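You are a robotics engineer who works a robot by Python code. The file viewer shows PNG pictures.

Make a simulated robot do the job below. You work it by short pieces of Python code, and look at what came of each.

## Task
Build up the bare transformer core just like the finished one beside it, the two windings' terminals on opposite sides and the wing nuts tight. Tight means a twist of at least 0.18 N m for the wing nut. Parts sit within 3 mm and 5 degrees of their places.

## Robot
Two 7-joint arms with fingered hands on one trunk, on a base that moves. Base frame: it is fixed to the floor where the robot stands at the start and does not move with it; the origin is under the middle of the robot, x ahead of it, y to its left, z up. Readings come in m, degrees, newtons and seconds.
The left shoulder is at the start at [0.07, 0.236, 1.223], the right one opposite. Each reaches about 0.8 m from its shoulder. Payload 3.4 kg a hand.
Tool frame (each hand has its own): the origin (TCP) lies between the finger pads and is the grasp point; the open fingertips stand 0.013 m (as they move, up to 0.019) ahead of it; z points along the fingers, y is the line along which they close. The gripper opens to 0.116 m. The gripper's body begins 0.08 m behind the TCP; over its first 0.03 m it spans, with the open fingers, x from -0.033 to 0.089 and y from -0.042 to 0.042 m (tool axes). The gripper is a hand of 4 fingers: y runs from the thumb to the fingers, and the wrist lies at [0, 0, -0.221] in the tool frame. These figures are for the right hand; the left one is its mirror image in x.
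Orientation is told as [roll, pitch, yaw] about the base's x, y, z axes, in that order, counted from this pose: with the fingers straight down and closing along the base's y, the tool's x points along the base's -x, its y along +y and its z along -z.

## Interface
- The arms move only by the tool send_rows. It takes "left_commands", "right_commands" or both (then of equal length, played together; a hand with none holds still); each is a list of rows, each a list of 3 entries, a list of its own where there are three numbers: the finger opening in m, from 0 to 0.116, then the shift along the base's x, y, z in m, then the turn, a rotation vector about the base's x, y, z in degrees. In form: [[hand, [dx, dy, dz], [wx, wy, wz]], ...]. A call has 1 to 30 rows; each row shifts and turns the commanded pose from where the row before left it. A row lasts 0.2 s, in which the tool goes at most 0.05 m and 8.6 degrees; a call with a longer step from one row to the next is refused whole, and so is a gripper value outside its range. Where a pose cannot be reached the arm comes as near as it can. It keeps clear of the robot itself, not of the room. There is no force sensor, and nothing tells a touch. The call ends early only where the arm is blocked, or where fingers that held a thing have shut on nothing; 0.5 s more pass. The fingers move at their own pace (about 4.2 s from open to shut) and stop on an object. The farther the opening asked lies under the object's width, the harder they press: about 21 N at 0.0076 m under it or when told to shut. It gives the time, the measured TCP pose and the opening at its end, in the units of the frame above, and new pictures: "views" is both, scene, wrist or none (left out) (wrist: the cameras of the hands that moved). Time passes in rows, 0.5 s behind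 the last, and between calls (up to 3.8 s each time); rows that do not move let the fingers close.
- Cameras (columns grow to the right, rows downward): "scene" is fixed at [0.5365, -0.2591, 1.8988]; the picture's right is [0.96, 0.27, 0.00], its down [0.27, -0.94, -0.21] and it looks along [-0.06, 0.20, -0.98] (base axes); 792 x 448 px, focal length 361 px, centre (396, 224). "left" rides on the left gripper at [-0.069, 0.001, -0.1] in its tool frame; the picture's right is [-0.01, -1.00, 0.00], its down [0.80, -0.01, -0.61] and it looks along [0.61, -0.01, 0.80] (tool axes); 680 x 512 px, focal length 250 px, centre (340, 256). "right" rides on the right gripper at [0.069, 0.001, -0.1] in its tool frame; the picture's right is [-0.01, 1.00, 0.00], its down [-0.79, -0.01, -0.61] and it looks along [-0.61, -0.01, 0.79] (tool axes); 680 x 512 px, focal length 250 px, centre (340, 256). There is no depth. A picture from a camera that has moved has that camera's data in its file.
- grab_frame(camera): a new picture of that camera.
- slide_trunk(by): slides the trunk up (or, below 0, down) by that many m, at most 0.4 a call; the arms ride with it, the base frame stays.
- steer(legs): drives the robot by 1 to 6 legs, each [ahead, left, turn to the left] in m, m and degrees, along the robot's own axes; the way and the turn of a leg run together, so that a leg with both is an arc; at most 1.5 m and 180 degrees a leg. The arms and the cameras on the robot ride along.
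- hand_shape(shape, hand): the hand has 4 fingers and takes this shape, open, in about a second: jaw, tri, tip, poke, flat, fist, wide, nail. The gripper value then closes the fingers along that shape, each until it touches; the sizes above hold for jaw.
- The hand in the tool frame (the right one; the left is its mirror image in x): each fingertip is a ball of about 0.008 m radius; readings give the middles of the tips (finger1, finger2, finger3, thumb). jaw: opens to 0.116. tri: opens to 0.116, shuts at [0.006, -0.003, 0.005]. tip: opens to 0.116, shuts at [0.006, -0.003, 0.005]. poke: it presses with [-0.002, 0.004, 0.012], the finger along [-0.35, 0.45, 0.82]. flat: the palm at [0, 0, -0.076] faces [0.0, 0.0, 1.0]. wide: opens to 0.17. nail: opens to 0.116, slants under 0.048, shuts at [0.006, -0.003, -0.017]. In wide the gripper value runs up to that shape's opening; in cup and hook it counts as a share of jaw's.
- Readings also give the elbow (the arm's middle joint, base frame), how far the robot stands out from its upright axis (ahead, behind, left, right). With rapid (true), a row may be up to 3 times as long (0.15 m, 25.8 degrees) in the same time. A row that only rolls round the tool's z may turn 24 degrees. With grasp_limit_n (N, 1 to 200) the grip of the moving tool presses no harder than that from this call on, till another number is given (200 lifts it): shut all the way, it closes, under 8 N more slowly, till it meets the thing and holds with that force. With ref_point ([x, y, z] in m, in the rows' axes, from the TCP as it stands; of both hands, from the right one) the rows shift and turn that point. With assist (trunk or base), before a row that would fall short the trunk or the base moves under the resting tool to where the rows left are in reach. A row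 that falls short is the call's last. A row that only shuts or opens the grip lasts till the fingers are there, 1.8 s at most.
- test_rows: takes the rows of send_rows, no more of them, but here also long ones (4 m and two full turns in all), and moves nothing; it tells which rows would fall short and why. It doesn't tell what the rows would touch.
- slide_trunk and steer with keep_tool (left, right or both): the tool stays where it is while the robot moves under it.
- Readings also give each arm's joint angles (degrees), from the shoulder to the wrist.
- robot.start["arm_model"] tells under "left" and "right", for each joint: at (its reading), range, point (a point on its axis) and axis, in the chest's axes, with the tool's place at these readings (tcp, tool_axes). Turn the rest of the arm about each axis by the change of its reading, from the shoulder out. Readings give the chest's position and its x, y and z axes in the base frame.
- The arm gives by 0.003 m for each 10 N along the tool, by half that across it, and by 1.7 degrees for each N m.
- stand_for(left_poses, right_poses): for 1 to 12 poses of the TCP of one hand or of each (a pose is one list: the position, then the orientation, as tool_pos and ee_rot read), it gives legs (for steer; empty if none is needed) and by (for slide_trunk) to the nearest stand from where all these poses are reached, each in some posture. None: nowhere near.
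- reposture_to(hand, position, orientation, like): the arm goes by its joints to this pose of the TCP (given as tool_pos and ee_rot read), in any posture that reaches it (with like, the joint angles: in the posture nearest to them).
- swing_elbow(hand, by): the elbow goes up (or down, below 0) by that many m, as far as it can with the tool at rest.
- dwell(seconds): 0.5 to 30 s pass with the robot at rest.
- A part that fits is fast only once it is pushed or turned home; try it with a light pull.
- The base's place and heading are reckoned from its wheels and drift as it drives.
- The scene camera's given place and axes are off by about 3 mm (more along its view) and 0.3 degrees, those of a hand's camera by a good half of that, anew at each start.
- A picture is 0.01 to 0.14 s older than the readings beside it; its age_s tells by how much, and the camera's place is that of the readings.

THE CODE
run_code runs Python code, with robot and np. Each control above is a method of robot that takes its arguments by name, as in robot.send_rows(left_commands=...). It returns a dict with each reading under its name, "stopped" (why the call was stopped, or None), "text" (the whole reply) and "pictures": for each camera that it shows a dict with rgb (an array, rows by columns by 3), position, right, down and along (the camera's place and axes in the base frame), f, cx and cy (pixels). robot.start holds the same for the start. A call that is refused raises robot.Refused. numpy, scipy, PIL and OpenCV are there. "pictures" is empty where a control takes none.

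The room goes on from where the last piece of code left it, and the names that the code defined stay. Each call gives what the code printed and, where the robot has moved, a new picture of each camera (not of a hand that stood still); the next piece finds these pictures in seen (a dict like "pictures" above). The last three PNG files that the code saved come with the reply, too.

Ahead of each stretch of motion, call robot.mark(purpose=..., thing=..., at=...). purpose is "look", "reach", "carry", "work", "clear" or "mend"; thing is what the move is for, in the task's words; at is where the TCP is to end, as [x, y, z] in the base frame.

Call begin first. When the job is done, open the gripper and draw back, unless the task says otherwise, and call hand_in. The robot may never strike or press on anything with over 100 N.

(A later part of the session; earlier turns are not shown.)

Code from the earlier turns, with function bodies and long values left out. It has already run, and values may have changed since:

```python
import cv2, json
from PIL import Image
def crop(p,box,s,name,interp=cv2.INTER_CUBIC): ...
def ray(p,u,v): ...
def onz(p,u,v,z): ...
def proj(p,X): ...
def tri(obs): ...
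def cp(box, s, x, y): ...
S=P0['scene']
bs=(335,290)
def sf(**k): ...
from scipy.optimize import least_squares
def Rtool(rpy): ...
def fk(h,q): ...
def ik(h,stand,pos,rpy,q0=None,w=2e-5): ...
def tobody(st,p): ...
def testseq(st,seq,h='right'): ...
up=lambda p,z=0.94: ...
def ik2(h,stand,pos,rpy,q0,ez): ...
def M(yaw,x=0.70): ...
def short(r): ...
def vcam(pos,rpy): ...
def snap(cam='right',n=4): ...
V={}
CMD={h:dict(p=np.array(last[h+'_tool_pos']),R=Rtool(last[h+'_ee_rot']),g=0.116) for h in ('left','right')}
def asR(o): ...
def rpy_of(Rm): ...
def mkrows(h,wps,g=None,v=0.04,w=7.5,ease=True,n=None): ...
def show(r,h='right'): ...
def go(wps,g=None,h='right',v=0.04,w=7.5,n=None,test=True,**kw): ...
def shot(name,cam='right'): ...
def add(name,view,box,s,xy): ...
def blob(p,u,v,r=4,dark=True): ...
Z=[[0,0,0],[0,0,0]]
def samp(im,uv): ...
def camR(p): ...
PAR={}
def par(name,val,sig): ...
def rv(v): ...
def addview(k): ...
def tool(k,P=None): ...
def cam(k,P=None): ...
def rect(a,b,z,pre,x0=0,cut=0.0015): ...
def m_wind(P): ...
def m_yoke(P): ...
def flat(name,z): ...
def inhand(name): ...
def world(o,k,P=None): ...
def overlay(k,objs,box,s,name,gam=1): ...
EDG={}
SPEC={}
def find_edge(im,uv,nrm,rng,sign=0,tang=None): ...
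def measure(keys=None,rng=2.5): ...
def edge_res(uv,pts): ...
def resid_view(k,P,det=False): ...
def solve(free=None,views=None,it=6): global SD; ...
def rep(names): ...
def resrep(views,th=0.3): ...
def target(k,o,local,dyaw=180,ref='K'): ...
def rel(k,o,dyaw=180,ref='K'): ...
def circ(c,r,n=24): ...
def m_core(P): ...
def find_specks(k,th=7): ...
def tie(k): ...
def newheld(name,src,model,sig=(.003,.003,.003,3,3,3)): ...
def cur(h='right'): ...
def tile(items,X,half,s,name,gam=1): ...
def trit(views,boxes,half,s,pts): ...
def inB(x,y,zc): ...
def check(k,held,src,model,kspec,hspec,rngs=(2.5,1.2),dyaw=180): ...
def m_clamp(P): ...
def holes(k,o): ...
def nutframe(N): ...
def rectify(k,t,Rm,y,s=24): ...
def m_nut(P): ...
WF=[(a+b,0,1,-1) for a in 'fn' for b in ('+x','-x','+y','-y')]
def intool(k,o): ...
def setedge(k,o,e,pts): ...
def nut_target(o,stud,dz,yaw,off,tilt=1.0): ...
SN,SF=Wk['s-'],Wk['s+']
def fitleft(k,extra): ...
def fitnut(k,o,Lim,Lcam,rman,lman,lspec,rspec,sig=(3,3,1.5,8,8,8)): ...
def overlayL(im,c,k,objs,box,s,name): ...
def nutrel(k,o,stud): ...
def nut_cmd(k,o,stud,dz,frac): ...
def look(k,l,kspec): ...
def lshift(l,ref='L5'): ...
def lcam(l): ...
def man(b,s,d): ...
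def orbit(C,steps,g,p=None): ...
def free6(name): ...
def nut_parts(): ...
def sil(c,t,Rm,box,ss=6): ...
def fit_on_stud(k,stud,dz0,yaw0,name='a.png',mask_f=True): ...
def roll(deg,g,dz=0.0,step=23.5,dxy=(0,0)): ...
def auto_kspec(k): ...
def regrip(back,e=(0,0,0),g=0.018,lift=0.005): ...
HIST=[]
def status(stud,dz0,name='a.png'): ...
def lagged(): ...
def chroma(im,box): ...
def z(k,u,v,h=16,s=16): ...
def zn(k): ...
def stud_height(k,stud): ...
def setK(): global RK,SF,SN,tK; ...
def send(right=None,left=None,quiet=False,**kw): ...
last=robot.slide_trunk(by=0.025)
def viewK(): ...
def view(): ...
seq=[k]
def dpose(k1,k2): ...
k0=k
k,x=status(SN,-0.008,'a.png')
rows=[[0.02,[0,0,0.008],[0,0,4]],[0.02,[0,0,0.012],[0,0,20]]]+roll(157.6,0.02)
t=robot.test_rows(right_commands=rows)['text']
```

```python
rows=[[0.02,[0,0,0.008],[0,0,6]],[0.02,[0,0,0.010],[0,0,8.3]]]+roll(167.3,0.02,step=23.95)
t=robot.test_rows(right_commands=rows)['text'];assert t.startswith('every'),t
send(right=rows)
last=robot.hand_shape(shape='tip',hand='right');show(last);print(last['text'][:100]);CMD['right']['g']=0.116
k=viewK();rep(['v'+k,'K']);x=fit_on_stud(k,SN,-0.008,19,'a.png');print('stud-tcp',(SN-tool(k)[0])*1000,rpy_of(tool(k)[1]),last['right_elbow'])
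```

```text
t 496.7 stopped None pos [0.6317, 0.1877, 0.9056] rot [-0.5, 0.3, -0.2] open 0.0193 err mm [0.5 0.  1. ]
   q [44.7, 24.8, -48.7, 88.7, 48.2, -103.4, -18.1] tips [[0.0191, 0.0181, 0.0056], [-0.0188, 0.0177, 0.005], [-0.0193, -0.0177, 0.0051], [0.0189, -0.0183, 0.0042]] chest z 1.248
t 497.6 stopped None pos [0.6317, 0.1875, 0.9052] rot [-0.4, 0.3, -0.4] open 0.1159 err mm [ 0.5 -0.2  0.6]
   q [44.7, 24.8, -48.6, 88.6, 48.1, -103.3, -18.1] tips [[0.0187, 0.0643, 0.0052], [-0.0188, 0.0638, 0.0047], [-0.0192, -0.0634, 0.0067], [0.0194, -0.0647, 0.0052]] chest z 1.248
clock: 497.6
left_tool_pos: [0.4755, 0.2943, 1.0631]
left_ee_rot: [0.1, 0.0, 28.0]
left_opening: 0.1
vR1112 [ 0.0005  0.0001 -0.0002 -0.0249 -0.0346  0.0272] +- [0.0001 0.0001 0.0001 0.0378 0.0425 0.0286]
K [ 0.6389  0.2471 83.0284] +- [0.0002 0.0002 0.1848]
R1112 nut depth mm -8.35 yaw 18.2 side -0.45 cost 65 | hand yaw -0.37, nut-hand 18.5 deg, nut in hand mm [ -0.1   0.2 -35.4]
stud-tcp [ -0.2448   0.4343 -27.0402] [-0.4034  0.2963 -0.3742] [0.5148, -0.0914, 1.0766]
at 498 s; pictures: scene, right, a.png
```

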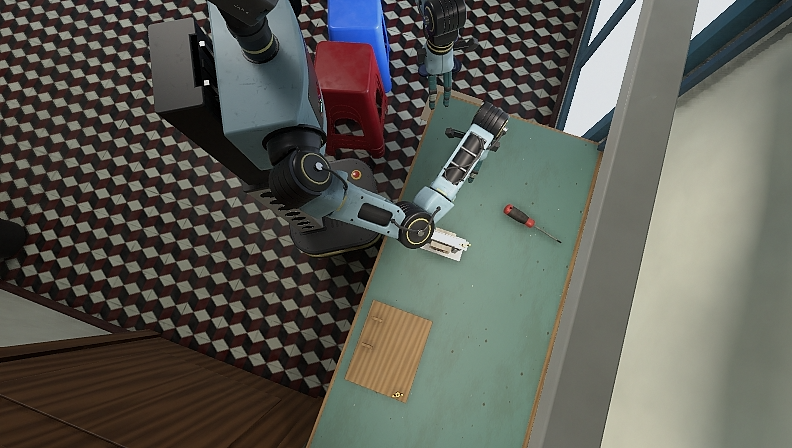

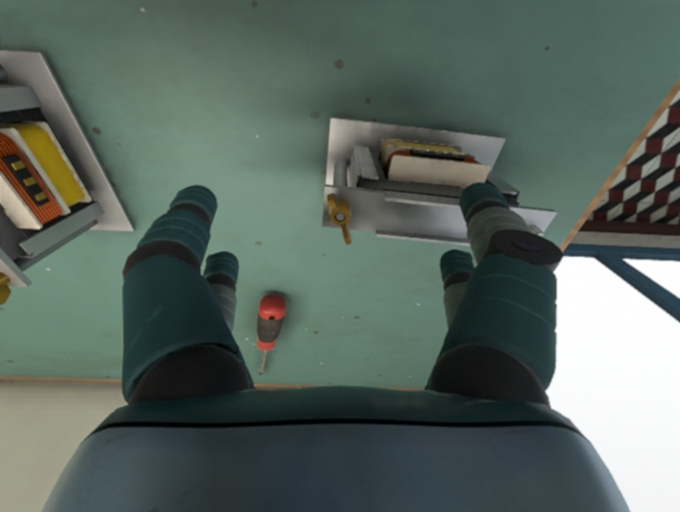

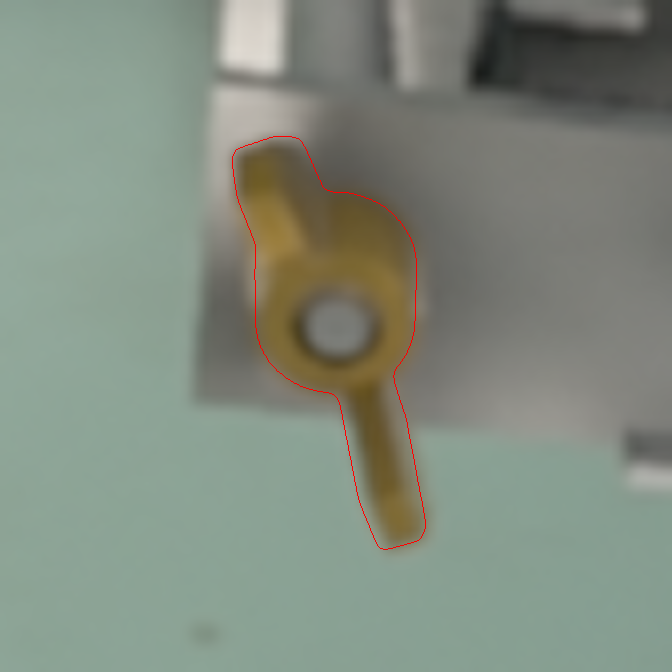

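```python
send(right=[[0.014]+Z,[0.014]+Z])
k=view();print(last['text'][200:700])
```

```text
t 499.8 stopped None pos [0.6317, 0.1875, 0.9052] rot [-0.4, 0.3, -0.4] open 0.014 err mm [ 0.5 -0.2  0.6]
   q [44.7, 24.8, -48.6, 88.6, 48.1, -103.3, -18.0] tips [[0.019, 0.0144, 0.0052], [-0.0182, 0.0151, 0.0039], [-0.0191, -0.0151, 0.0056], [0.0186, -0.0147, 0.0048]] chest z 1.248
0.0654, 0.005], [-0.0186, -0.0662, 0.0054]]
left_joint angles: [83.4, 22.7, -76.4, 104.7, -93.4, 102.3, -9.1]
left_elbow: [0.268, 0.5086, 1.2238]
right_tool_pos: [0.6317, 0.1875, 0.9052]
right_ee_rot: [-0.4, 0.3, -0.4]
right_opening: 0.014
right_shape: tip
right_fingertips: [[0.019, 0.0144, 0.0052], [-0.0182, 0.0151, 0.0039], [-0.0191, -0.0151, 0.0056], [0.0186, -0.0147, 0.0048]]
right_joint angles: [44.7, 24.8, -48.6, 88.6, 48.1, -103.3, -18.0]
right_elbow: [0.5148, -0.0914, 1.0766]
right joint
at 500 s; pictures: scene, right
```

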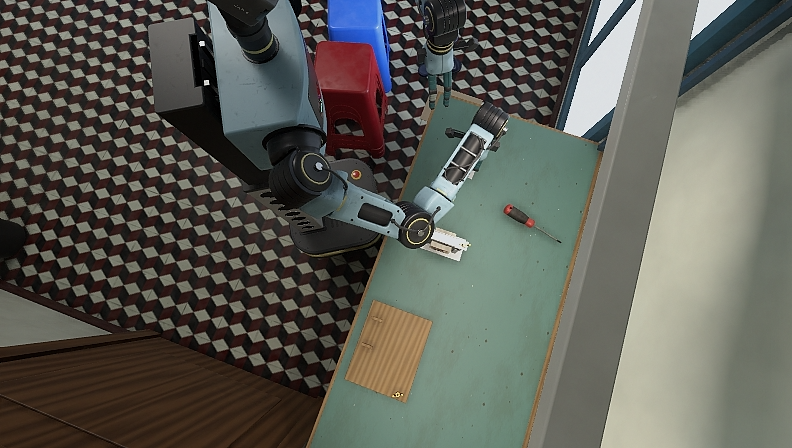

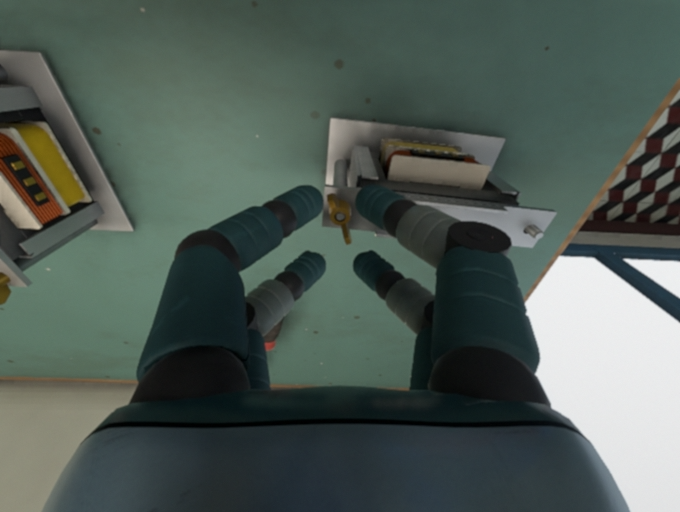

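```python
def pairpose(stud,yaw,dz,k):
    off=tool(k)[0]-V[k]['cmd']['p'];return np.r_[stud+rv([0,0,yaw])@[0.0188,0,0]+[0,0,dz]-off,yaw]
print(tool(k)[0]-V[k]['cmd']['p'])
go([pairpose(SN,-9,0.022,k),pairpose(SN,-10,0.0053,k)],v=0.008,w=5)
def pstat(stud,yaw0,name='a.png'):
    k=view();t,Rt=tool(k);hy=rpy_of(Rt)[2];x=fit_on_stud(k,stud,-0.0082,yaw0,name);lag=(hy-rpy_of(CMD['right']['R'])[2]+180)%360-180
    tp=t+V[k]['tips'][[0,3]]@Rt.T;Rn=rv([0,0,x[1]]);q=(tp-stud-[0,0,-0.009])@Rn*1000
    print('   yaw-cmd %.2f'%lag,'tips in nut frame',q.round(1).tolist(),'tips',(V[k]['tips'][[0,3]]*1000).tolist(),'pos err',((t-CMD['right']['p'])*1000).round(1));HIST.append((k,x,hy,lag));return k,x
k,x=pstat(SN,18.5)
```

```text
[ 0.0008 -0.0006 -0.0004]
t 501.6 stopped None pos [0.65, 0.1847, 0.8827] rot [-0.2, 0.3, -10.1] open 0.014 err mm [ 0.6 -0.2  0. ]
   q [43.9, 23.5, -47.5, 82.7, 45.8, -100.0, -12.7] tips [[0.019, 0.0144, 0.0052], [-0.019, 0.0144, 0.0051], [-0.0191, -0.0151, 0.0056], [0.0186, -0.0147, 0.0048]] chest z 1.248
R1114 nut depth mm -8.29 yaw 19.2 side -0.51 cost 95 | hand yaw -10.22, nut-hand 29.4 deg, nut in hand mm [-19.2  -0.6 -14.1]
   yaw-cmd -0.22 tips in nut frame [[7.3, 12.6, 9.5], [-6.6, -13.0, 10.0]] tips [[19.0, 14.4, 5.2], [18.599999999999998, -14.7, 4.8]] pos err [ 1.2 -0.6  0. ]
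at 502 s; pictures: scene, right, a.png
```

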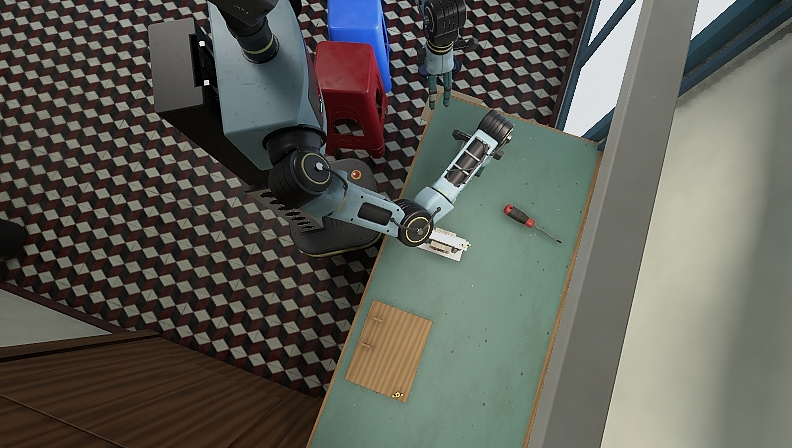

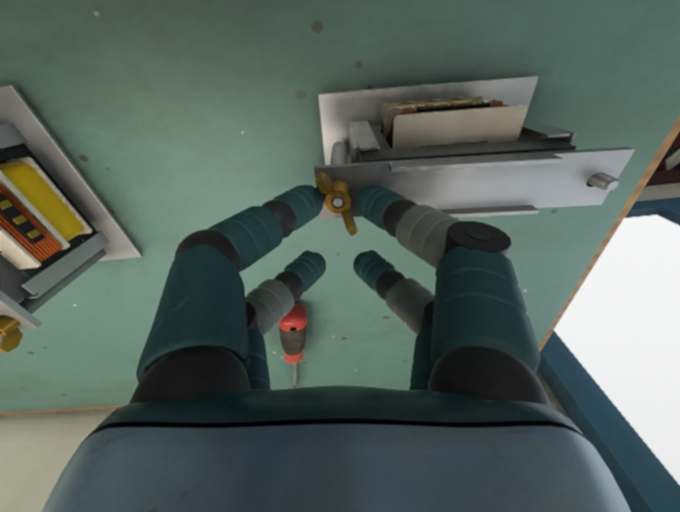

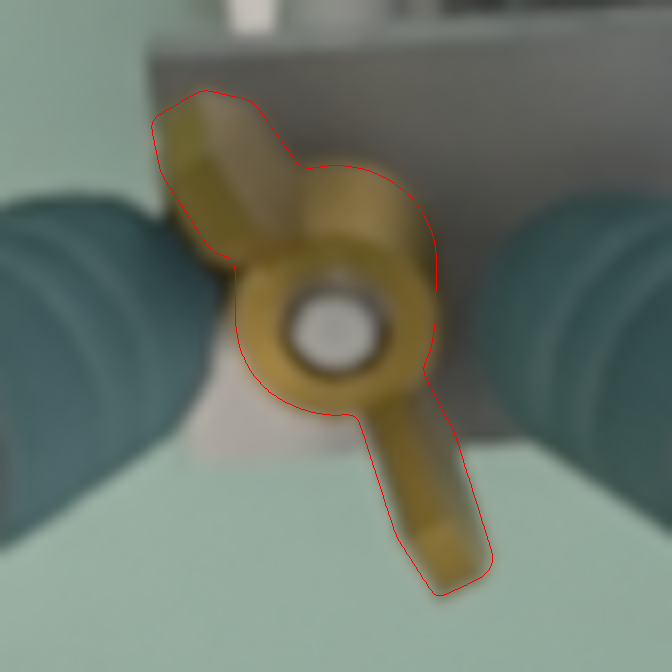

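```python
CN=CMD['right']['p']+(SN-tool(k)[0]);print(CN)
def turn(deg,g=0.006,step=5,**kw):
    n=int(np.ceil(abs(deg)/step));rows=orbit(CN,[([0,0,deg/n],0)]*n,g)
    t=robot.test_rows(right_commands=rows)['text'];assert t.startswith('every'),t
    return send(right=rows,quiet=True,**kw)
turn(-20,step=7,grasp_limit_n=200);k,x=pstat(SN,19,'a.png')
turn(-9);k,x=pstat(SN,15,'b.png');show(last)
```

```text
[0.6304 0.1882 0.877 ]
R1115 nut depth mm -8.03 yaw 23.4 side -0.13 cost 141 | hand yaw -30.34, nut-hand 53.8 deg, nut in hand mm [-18.9   0.5 -14.6]
   yaw-cmd -0.34 tips in nut frame [[9.2, 6.5, 11.9], [-8.7, -7.7, 12.4]] tips [[18.700000000000003, 11.799999999999999, 3.6], [17.9, -11.0, 3.2]] pos err [ 0.6 -1.1  0.7]
R1116 nut depth mm -8.03 yaw 19.9 side -0.12 cost 127 | hand yaw -38.96, nut-hand 58.9 deg, nut in hand mm [-18.7   0.3 -14.6]
   yaw-cmd 0.04 tips in nut frame [[9.1, 6.0, 12.9], [-8.6, -7.3, 10.8]] tips [[19.3, 11.299999999999999, 2.7], [17.0, -10.7, 4.8]] pos err [ 0.6 -0.7  0.7]
t 503.8 stopped None pos [0.6452, 0.1763, 0.8836] rot [-0.2, 0.6, -38.9] open 0.0097 err mm [-0.2  0.2  0.9]
   q [40.0, 23.3, -42.9, 85.5, 43.0, -102.0, 14.4] tips [[0.0193, 0.0113, 0.0027], [-0.0194, 0.0056, 0.0025], [-0.0189, -0.0063, 0.0016], [0.017, -0.0107, 0.0048]] chest z 1.2488
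at 504 s; pictures: scene, right, a.png, b.png
```

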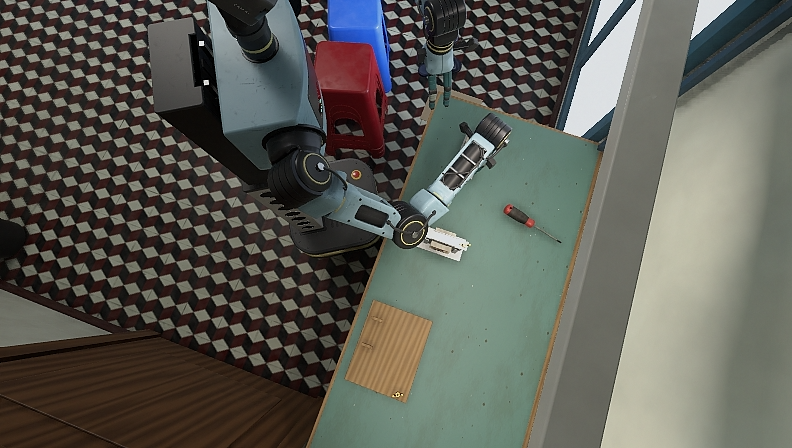

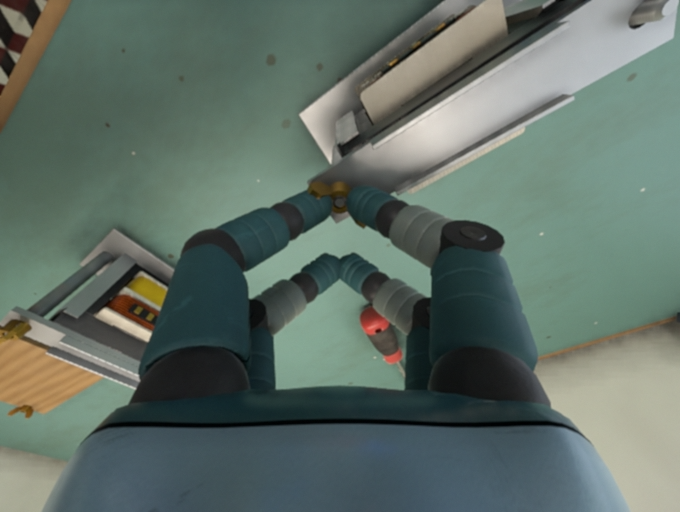

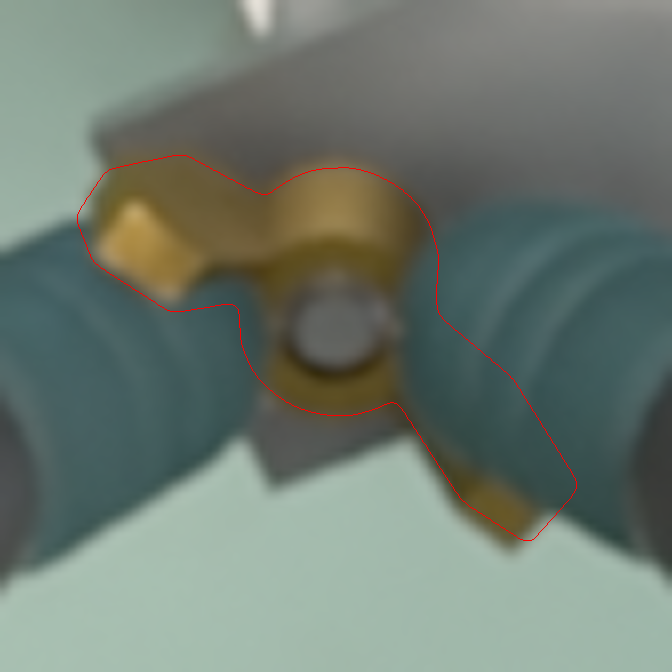

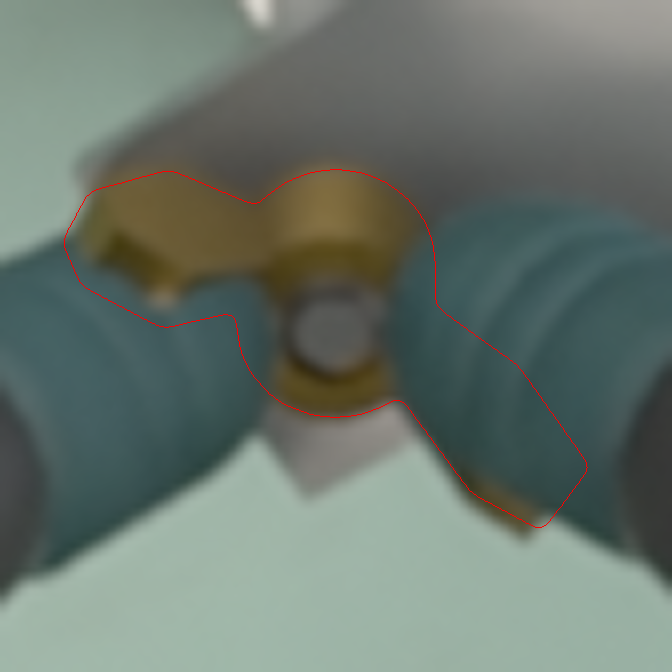

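```python
def wing_yaw(k,stud,px,r,side):
    """angle of the nut from a wing-top corner picked in the 8x crop"""
    c=cam(k);u,v=proj(c,stud+[0,0,0.0018]);X=onz(c,int(u)-42+px[0]/8,int(v)-42+px[1]/8,stud[2]+0.0079)-stud
    return round((np.degrees(np.arctan2(X[1],X[0])-np.arctan2(side,r))+90)%180-90,1),round(np.hypot(*X[:2])*1000,1)
print(wing_yaw('R1114',SN,(213,205),12.3,0),wing_yaw('R1115',SN,(150,252),12.3,0),wing_yaw('R1115',SN,(135,200),14.7,-1.7),wing_yaw('R1116',SN,(112,232),14.7,-1.7))
turn(-9);k,x=pstat(SN,10,'a.png');show(last)
overlay(k,['K'],(280,0,680,260),3,'b.png')
```

```text
(np.float64(21.7), np.float64(12.3)) (np.float64(20.9), np.float64(12.6)) (np.float64(20.5), np.float64(15.0)) (np.float64(19.6), np.float64(14.8))
R1117 nut depth mm -7.72 yaw 12.2 side -0.02 cost 125 | hand yaw -47.89, nut-hand 60.1 deg, nut in hand mm [-18.7   0.5 -14.3]
   yaw-cmd 0.11 tips in nut frame [[9.2, 5.7, 12.4], [-8.8, -7.1, 10.9]] tips [[19.099999999999998, 11.299999999999999, 3.2], [17.0, -10.7, 4.8]] pos err [ 0.6 -0.6  0.8]
t 504.8 stopped None pos [0.6443, 0.174, 0.8842] rot [-0.2, 0.4, -47.8] open 0.0096 err mm [1.  0.1 1.5]
   q [38.6, 22.8, -41.3, 86.6, 41.3, -103.0, 22.8] tips [[0.0191, 0.0113, 0.0032], [-0.0194, 0.0056, 0.0025], [-0.0189, -0.0063, 0.0016], [0.017, -0.0107, 0.0048]] chest z 1.2488
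at 505 s; pictures: scene, right, a.png, b.png
```

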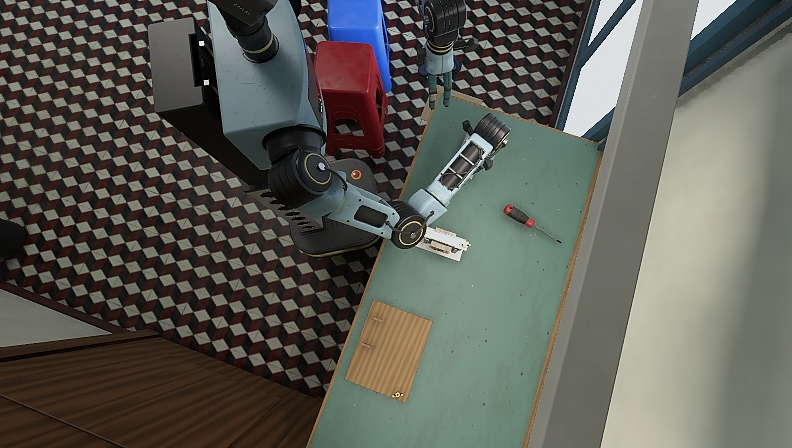

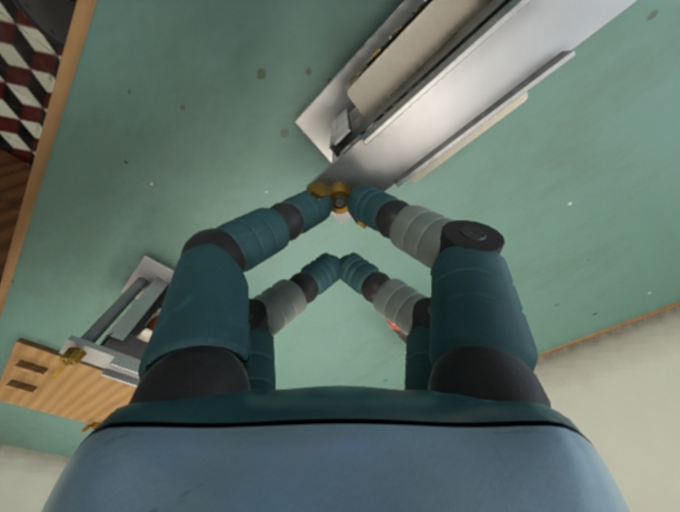

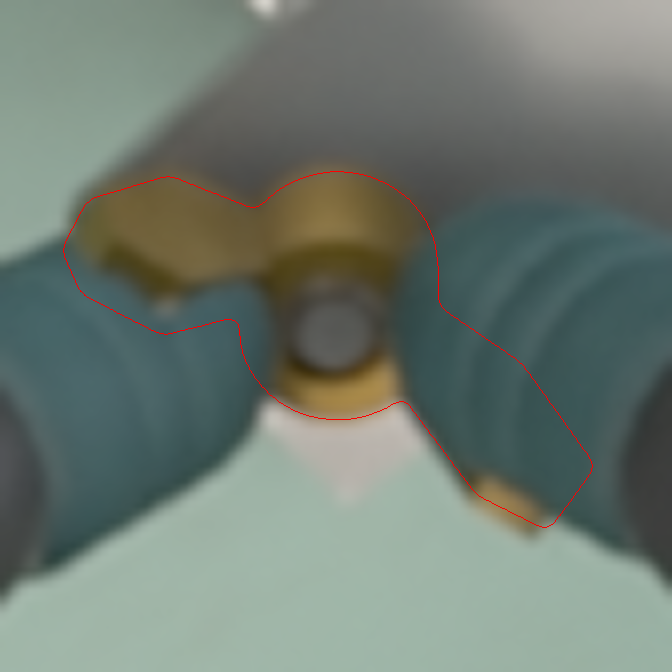

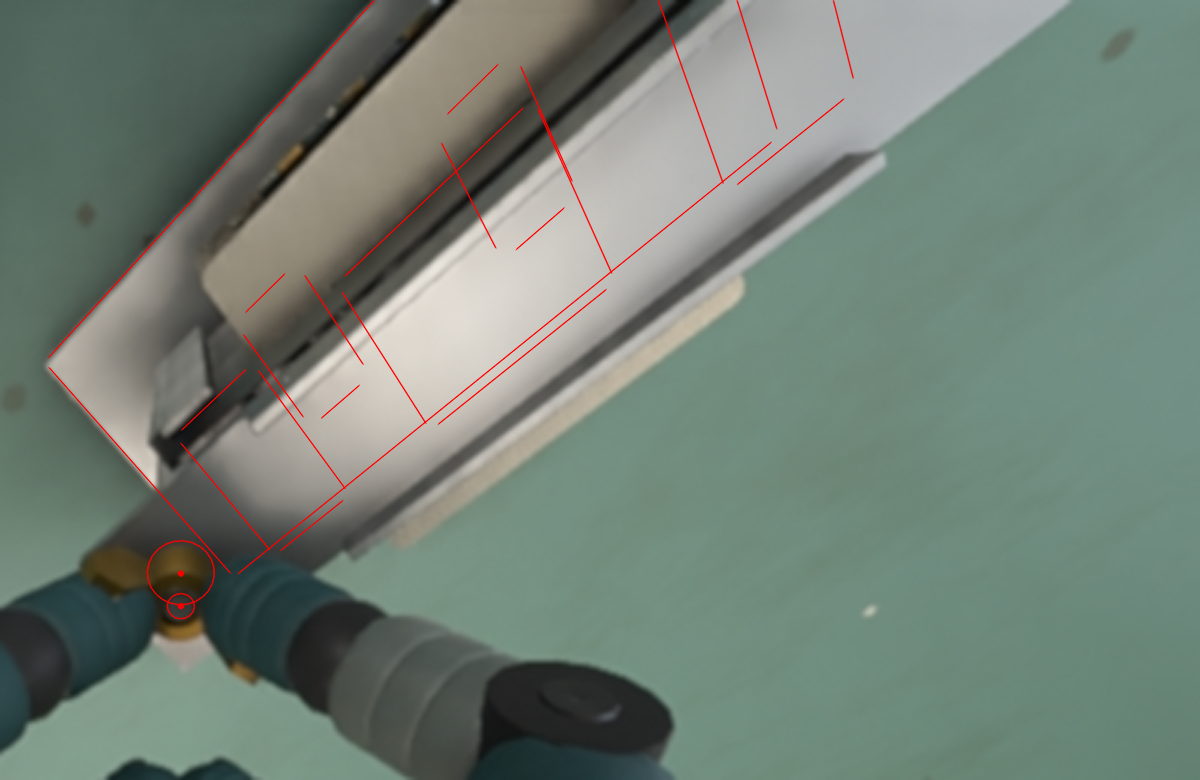

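```python
def coremove(k):
    keep=PAR['K'].copy();SPEC[(k,'K')]=auto_kspec(k);par('K',keep.copy(),[.003,.003,3])
    for r_ in (3,1.2):
        measure([k],rng=r_);solve(['K'],[k],it=4)
    d=(PAR['K']-keep)*[1000,1000,1];print('   core moved mm,deg',d.round(2),len(SPEC[(k,'K')]));par('K',keep,[.001,.001,1]);EDG.pop((k,'K'));SPEC.pop((k,'K'));return d
for i in range(4):
    turn(-8,step=4);k,x=pstat(SN,x[1]-7,'a.png');d=coremove(k)
    if HIST[-1][3]>0.28 or abs(d[2])>0.8 or (x[1]-HIST[-1][2])>68: break
show(last)
```

```text
R1118 nut depth mm -7.46 yaw 5.7 side -0.04 cost 115 | hand yaw -55.80, nut-hand 61.5 deg, nut in hand mm [-18.7   0.5 -14.1]
   yaw-cmd 0.20 tips in nut frame [[9.4, 5.4, 12.4], [-8.9, -6.9, 10.9]] tips [[19.099999999999998, 11.299999999999999, 3.2], [17.0, -10.7, 4.8]] pos err [ 0.7 -0.5  0.9]
   core moved mm,deg [-0.02 -0.21  0.35] 2
R1119 nut depth mm -7.55 yaw -0.7 side -0.15 cost 108 | hand yaw -63.68, nut-hand 63.0 deg, nut in hand mm [-18.7   0.5 -14.2]
   yaw-cmd 0.32 tips in nut frame [[9.0, 5.4, 12.2], [-9.3, -6.7, 10.9]] tips [[19.5, 11.1, 3.4], [17.0, -10.7, 4.8]] pos err [ 0.5 -0.4  1. ]
   core moved mm,deg [-0.11 -0.19  0.35] 2
t 506.9 stopped None pos [0.6384, 0.1709, 0.8837] rot [-0.1, 0.1, -63.6] open 0.0096 err mm [-0.5 -0.   1. ]
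   q [36.0, 21.6, -38.3, 88.5, 38.2, -104.7, 37.6] tips [[0.0195, 0.0111, 0.0034], [-0.0194, 0.0056, 0.0025], [-0.0189, -0.0063, 0.0016], [0.017, -0.0107, 0.0048]] chest z 1.2488
at 507 s; pictures: scene, right, a.png
```

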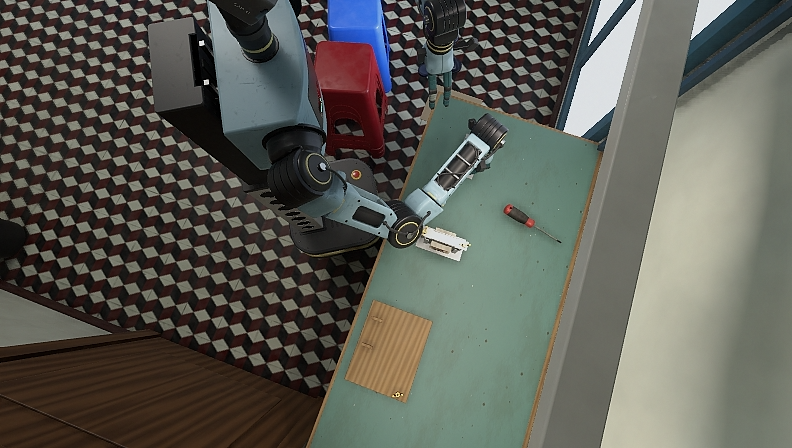

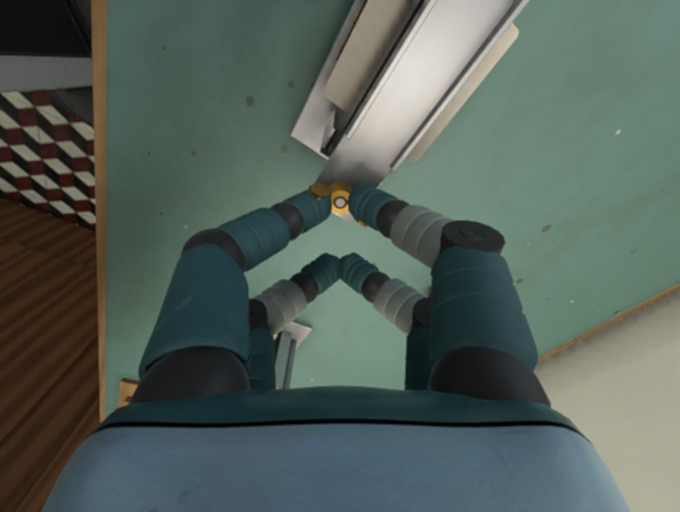

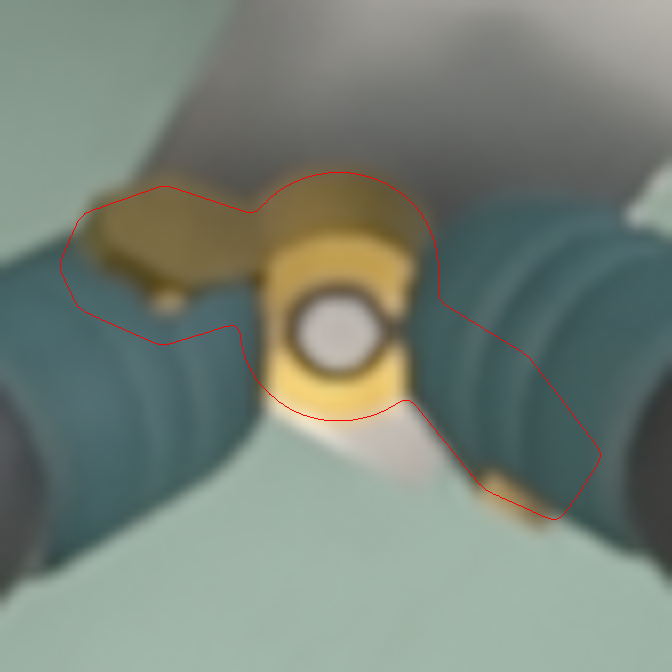

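```python
k0=k
robot.mark(purpose='clear',thing='first wing nut',at=[float(SN[0]),float(SN[1]),0.91])
send(right=[[0.030]+Z]);k,x=pstat(SN,0,'a.png');dpose(k0,k);print(rpy_of(tool(k)[1])-rpy_of(tool(k0)[1]))
```

```text
t 508.2 stopped None pos [0.6396, 0.1701, 0.8828] rot [-0.1, 0.0, -64.3] open 0.0298 err mm [ 0.7 -0.8  0.1]
   q [35.8, 21.6, -38.3, 88.4, 38.1, -104.7, 38.1] tips [[0.0191, 0.0239, 0.0057], [-0.0193, 0.0215, 0.0043], [-0.0182, -0.0228, 0.0054], [0.0182, -0.023, 0.0044]] chest z 1.2488
R1120 nut depth mm -7.56 yaw -4.6 side -0.19 cost 97 | hand yaw -64.28, nut-hand 59.7 deg, nut in hand mm [-19.5   0.9 -12.9]
   yaw-cmd -0.28 tips in nut frame [[19.9, 11.2, 8.6], [-20.1, -13.2, 10.0]] tips [[19.099999999999998, 23.900000000000002, 5.7], [18.2, -23.0, 4.4]] pos err [ 0.3 -1.4 -0.4]
R1119 -> R1120 shift mm, turn deg [-0.2  -0.86 -1.3  -0.06  0.08 -0.59] +- [0.1  0.12 0.1  0.05 0.02 0.01] n 14
[-0.0801 -0.008  -0.5948]
at 508 s; pictures: scene, right, a.png
```

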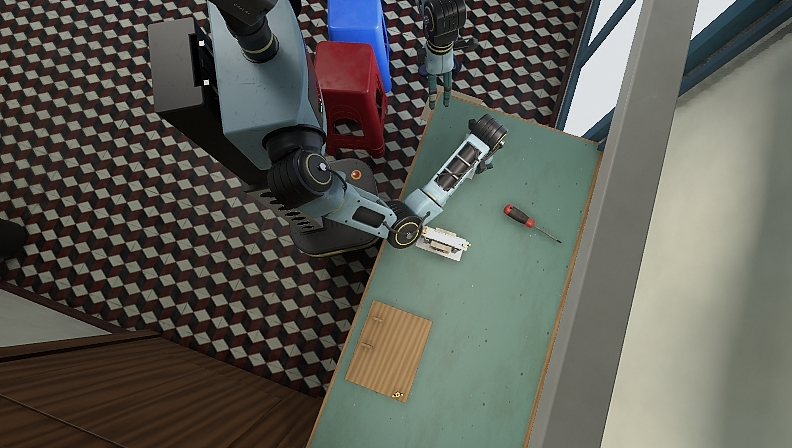

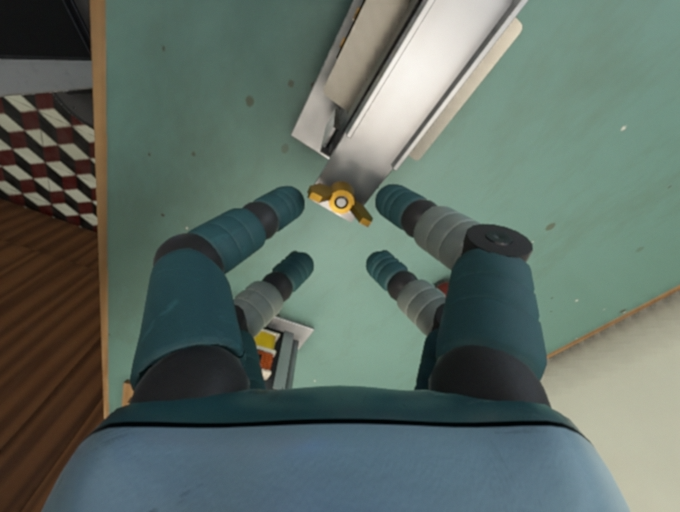

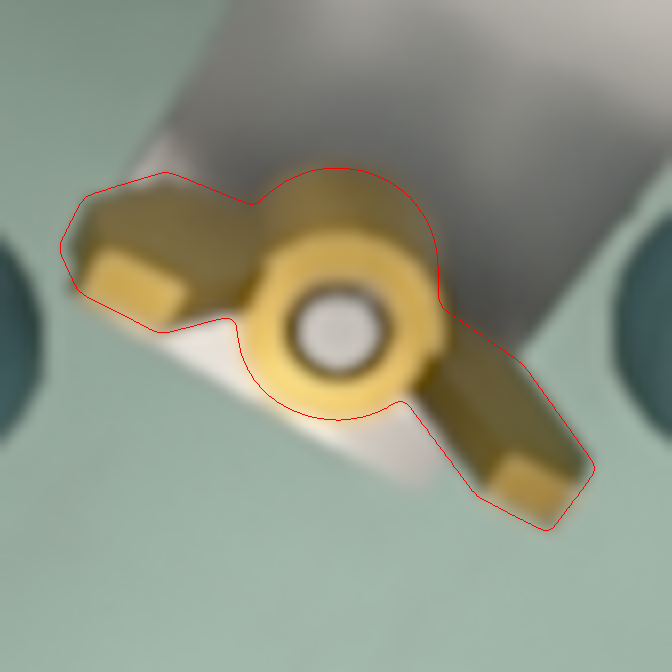

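```python
y=PAR['N2'];y[2]=24.6;G2=np.r_[y[:2],PAR['zb']]+rv([0,0,y[2]])@[0.0077,0,0]
robot.mark(purpose='reach',thing='second wing nut',at=[float(G2[0]),float(G2[1]),0.8025])
c0=cur();off=np.array([0.0,-0.0003,0.0]);print(c0)
rows=mkrows('right',[[c0[0],c0[1],0.905,c0[5]],[0.655,0.11,0.925,-56],[0.69,-0.08,0.93,-32],[0.64,-0.42,0.87,14],[G2[0]-off[0],G2[1]-off[1],0.820,y[2]+0.25]],v=0.045)
for i,r in enumerate(rows): r[0]=0.030 if i<2 else 0.016
t=robot.test_rows(right_commands=rows+[[0.016,[0,0,-0.019],[0,0,0]]])['text'];assert t.startswith('every'),t
send(right=rows)
k=view();SPEC[(k,'N2')]=[('O',0,1,-1),('I',0,1,1)]+WF[:4]+WF[5:];PAR['dN'][0]=0.006
par('N2',PAR['N2'].copy(),[.0003,.0003,2])
for r_ in (2.5,1.0):
    measure([k],rng=r_);solve(['v'+k,'N2'],[k])
rep(['v'+k,'N2']);resrep([k]);xn=intool(k,'N2');overlay(k,['N2'],(270,150,410,290),7,'a.png')
```

```text
[  0.6389   0.1709   0.8827   0.       0.     -64.    ]
t 512.4 stopped None pos [0.6216, -0.5134, 0.8197] rot [0.0, 0.2, 24.7] open 0.0159 err mm [ 2.  -1.9 -0.3]
   q [17.2, 87.4, -83.2, 39.6, 148.8, -52.0, -156.6] tips [[0.0194, 0.0163, 0.0044], [-0.0193, 0.0157, 0.0043], [-0.0196, -0.0165, 0.0051], [0.0179, -0.0168, 0.0039]] chest z 1.2491
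vR1121 [-0.0003  0.0003 -0.     -0.0229 -0.0079  0.0375] +- [0.0002 0.0002 0.0002 0.0396 0.0512 0.039 ]
N2 [ 0.6128 -0.5153 27.8102] +- [0.0003 0.0003 1.4788]
R1121 [('sp46:', [-1.2, 0.0])]
R1121 N2 in hand mm [ -8.32   1.65 -31.05] deg [-0.02 -0.23  3.11]
at 512 s; pictures: scene, right, a.png
```

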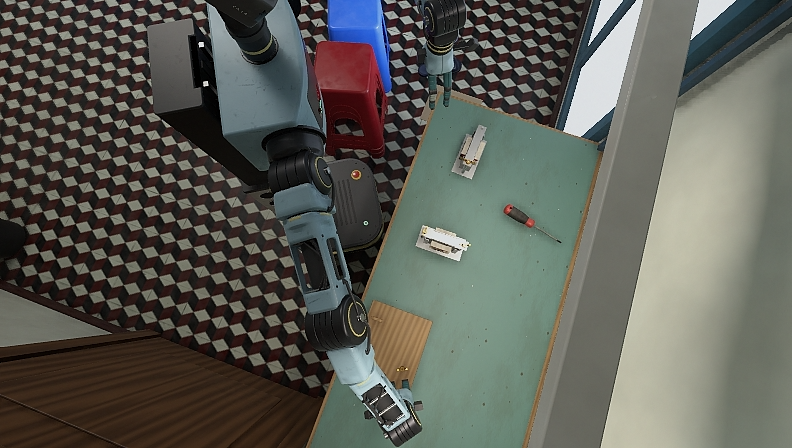

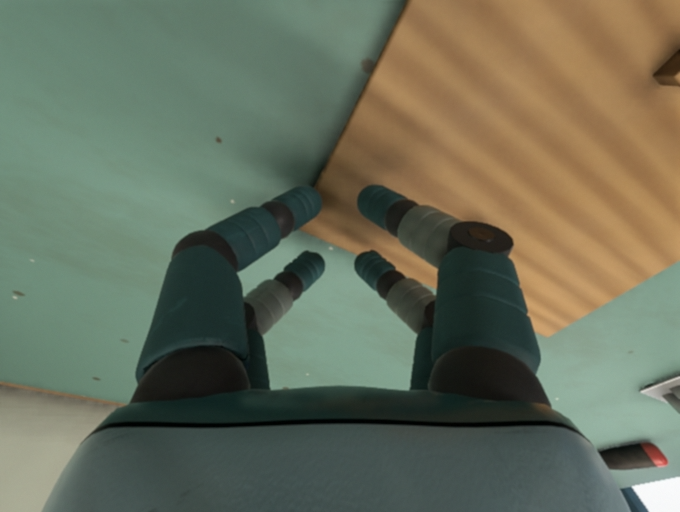

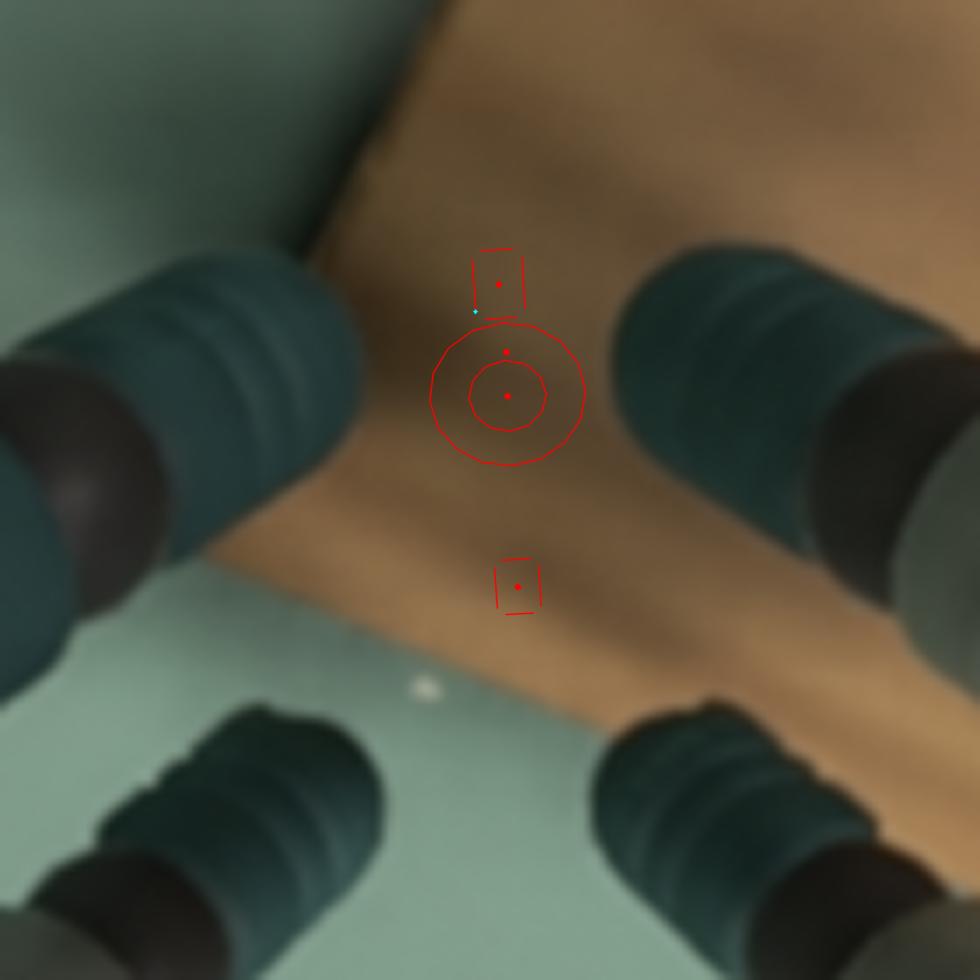

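```python
V['S2']=snap('scene',3);crop(V['S2'],(335,290,465,448),7,'a.png');crop(V[k],(340,100,680,400),4,'b.png')
X=onz(V['S2'],402.5,368.5,0.797);print(X,proj(cam(k),X+[-0.001,-0.004,0]))
```

```text
[ 0.6078 -0.4404  0.797 ] [455.4698 243.4904]
at 512 s; pictures: a.png, b.png
```

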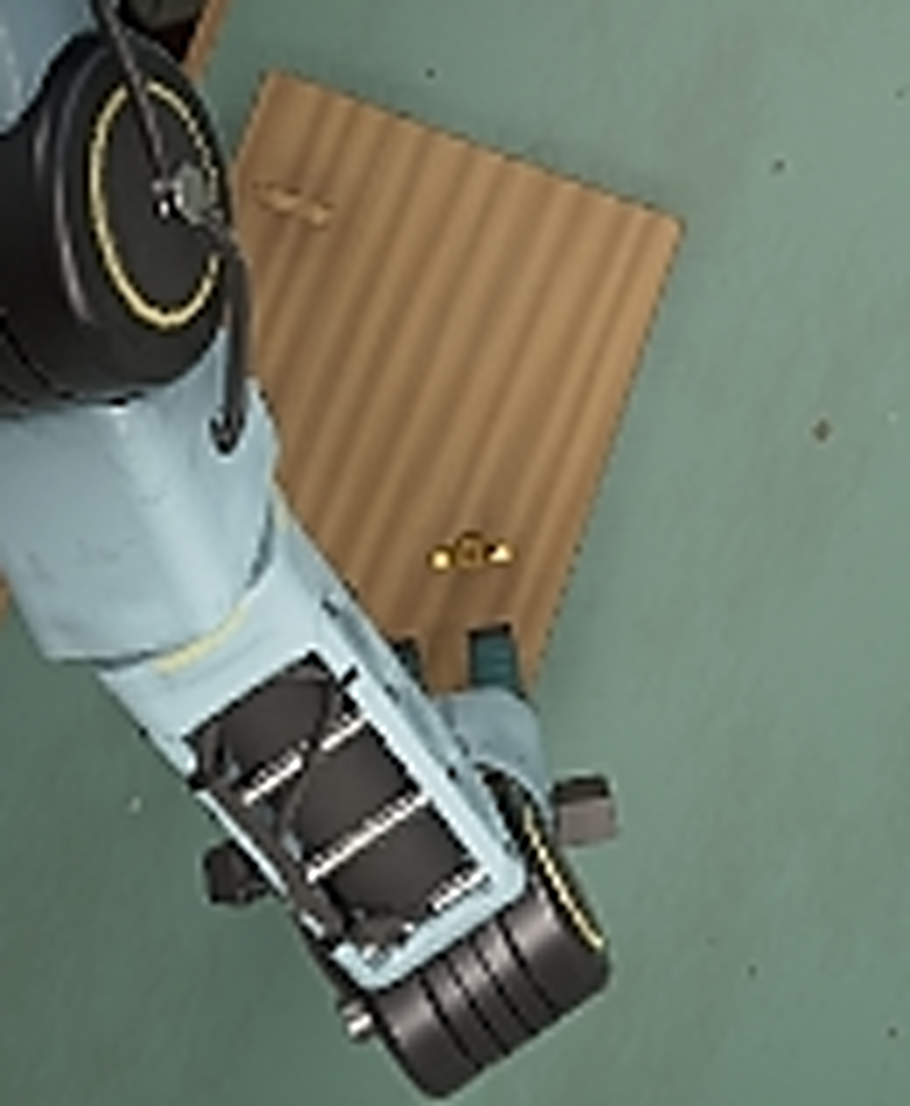

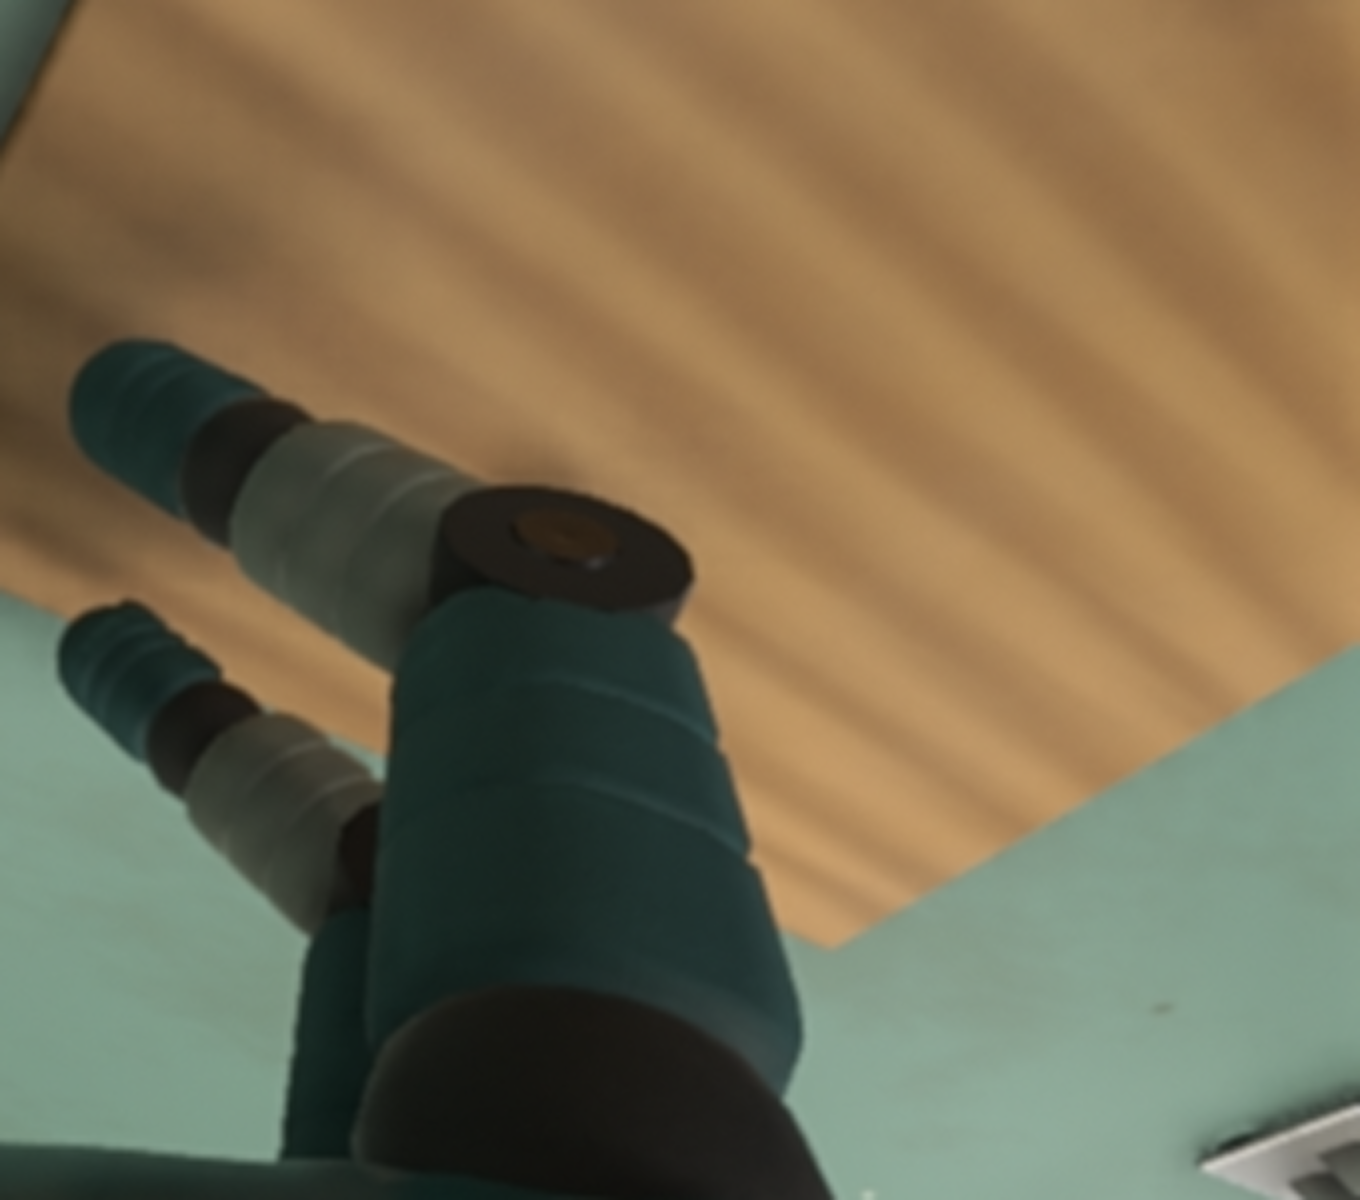

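```python
old=onz(S,*cp(bs,8,503,840),0.80);new=onz(V['S2'],*cp(bs,7,471,555),0.80);dd=onz(V['S2'],*cp(bs,7,502,552),0.804)-onz(V['S2'],*cp(bs,7,440,559),0.804)
SPEC.pop((k,'N2'));EDG.pop((k,'N2'))
par('N2',[0.6126+new[0]-old[0],-0.5149+new[1]-old[1],np.degrees(np.arctan2(dd[1],dd[0]))],[.004,.004,5]);y=PAR['N2'];print(y)
G2=np.r_[y[:2],PAR['zb']]+rv([0,0,y[2]])@[0.0077,0,0];off=np.array([0.001,-0.0008,0])
robot.mark(purpose='reach',thing='second wing nut',at=[float(G2[0]),float(G2[1]),0.8025])
c0=cur();T=np.r_[G2[:2]-off[:2],0.824,y[2]+0.2]
go([[0.5*(c0[0]+T[0]),0.5*(c0[1]+T[1]),0.832,T[3]],T],v=0.028)
k=view();overlay(k,['N2'],(270,150,410,290),7,'a.png')
```

```text
[ 0.606  -0.4454 22.0247]
t 513.7 stopped None pos [0.6141, -0.4431, 0.824] rot [-0.1, 0.4, 22.1] open 0.0159 err mm [ 2.  -1.3  0. ]
   q [16.6, 99.6, -79.7, 69.6, 134.9, -39.9, -134.6] tips [[0.0194, 0.0163, 0.0044], [-0.0193, 0.0157, 0.0043], [-0.0196, -0.0165, 0.0051], [0.0179, -0.0168, 0.0039]] chest z 1.2491
at 514 s; pictures: scene, right, a.png
```

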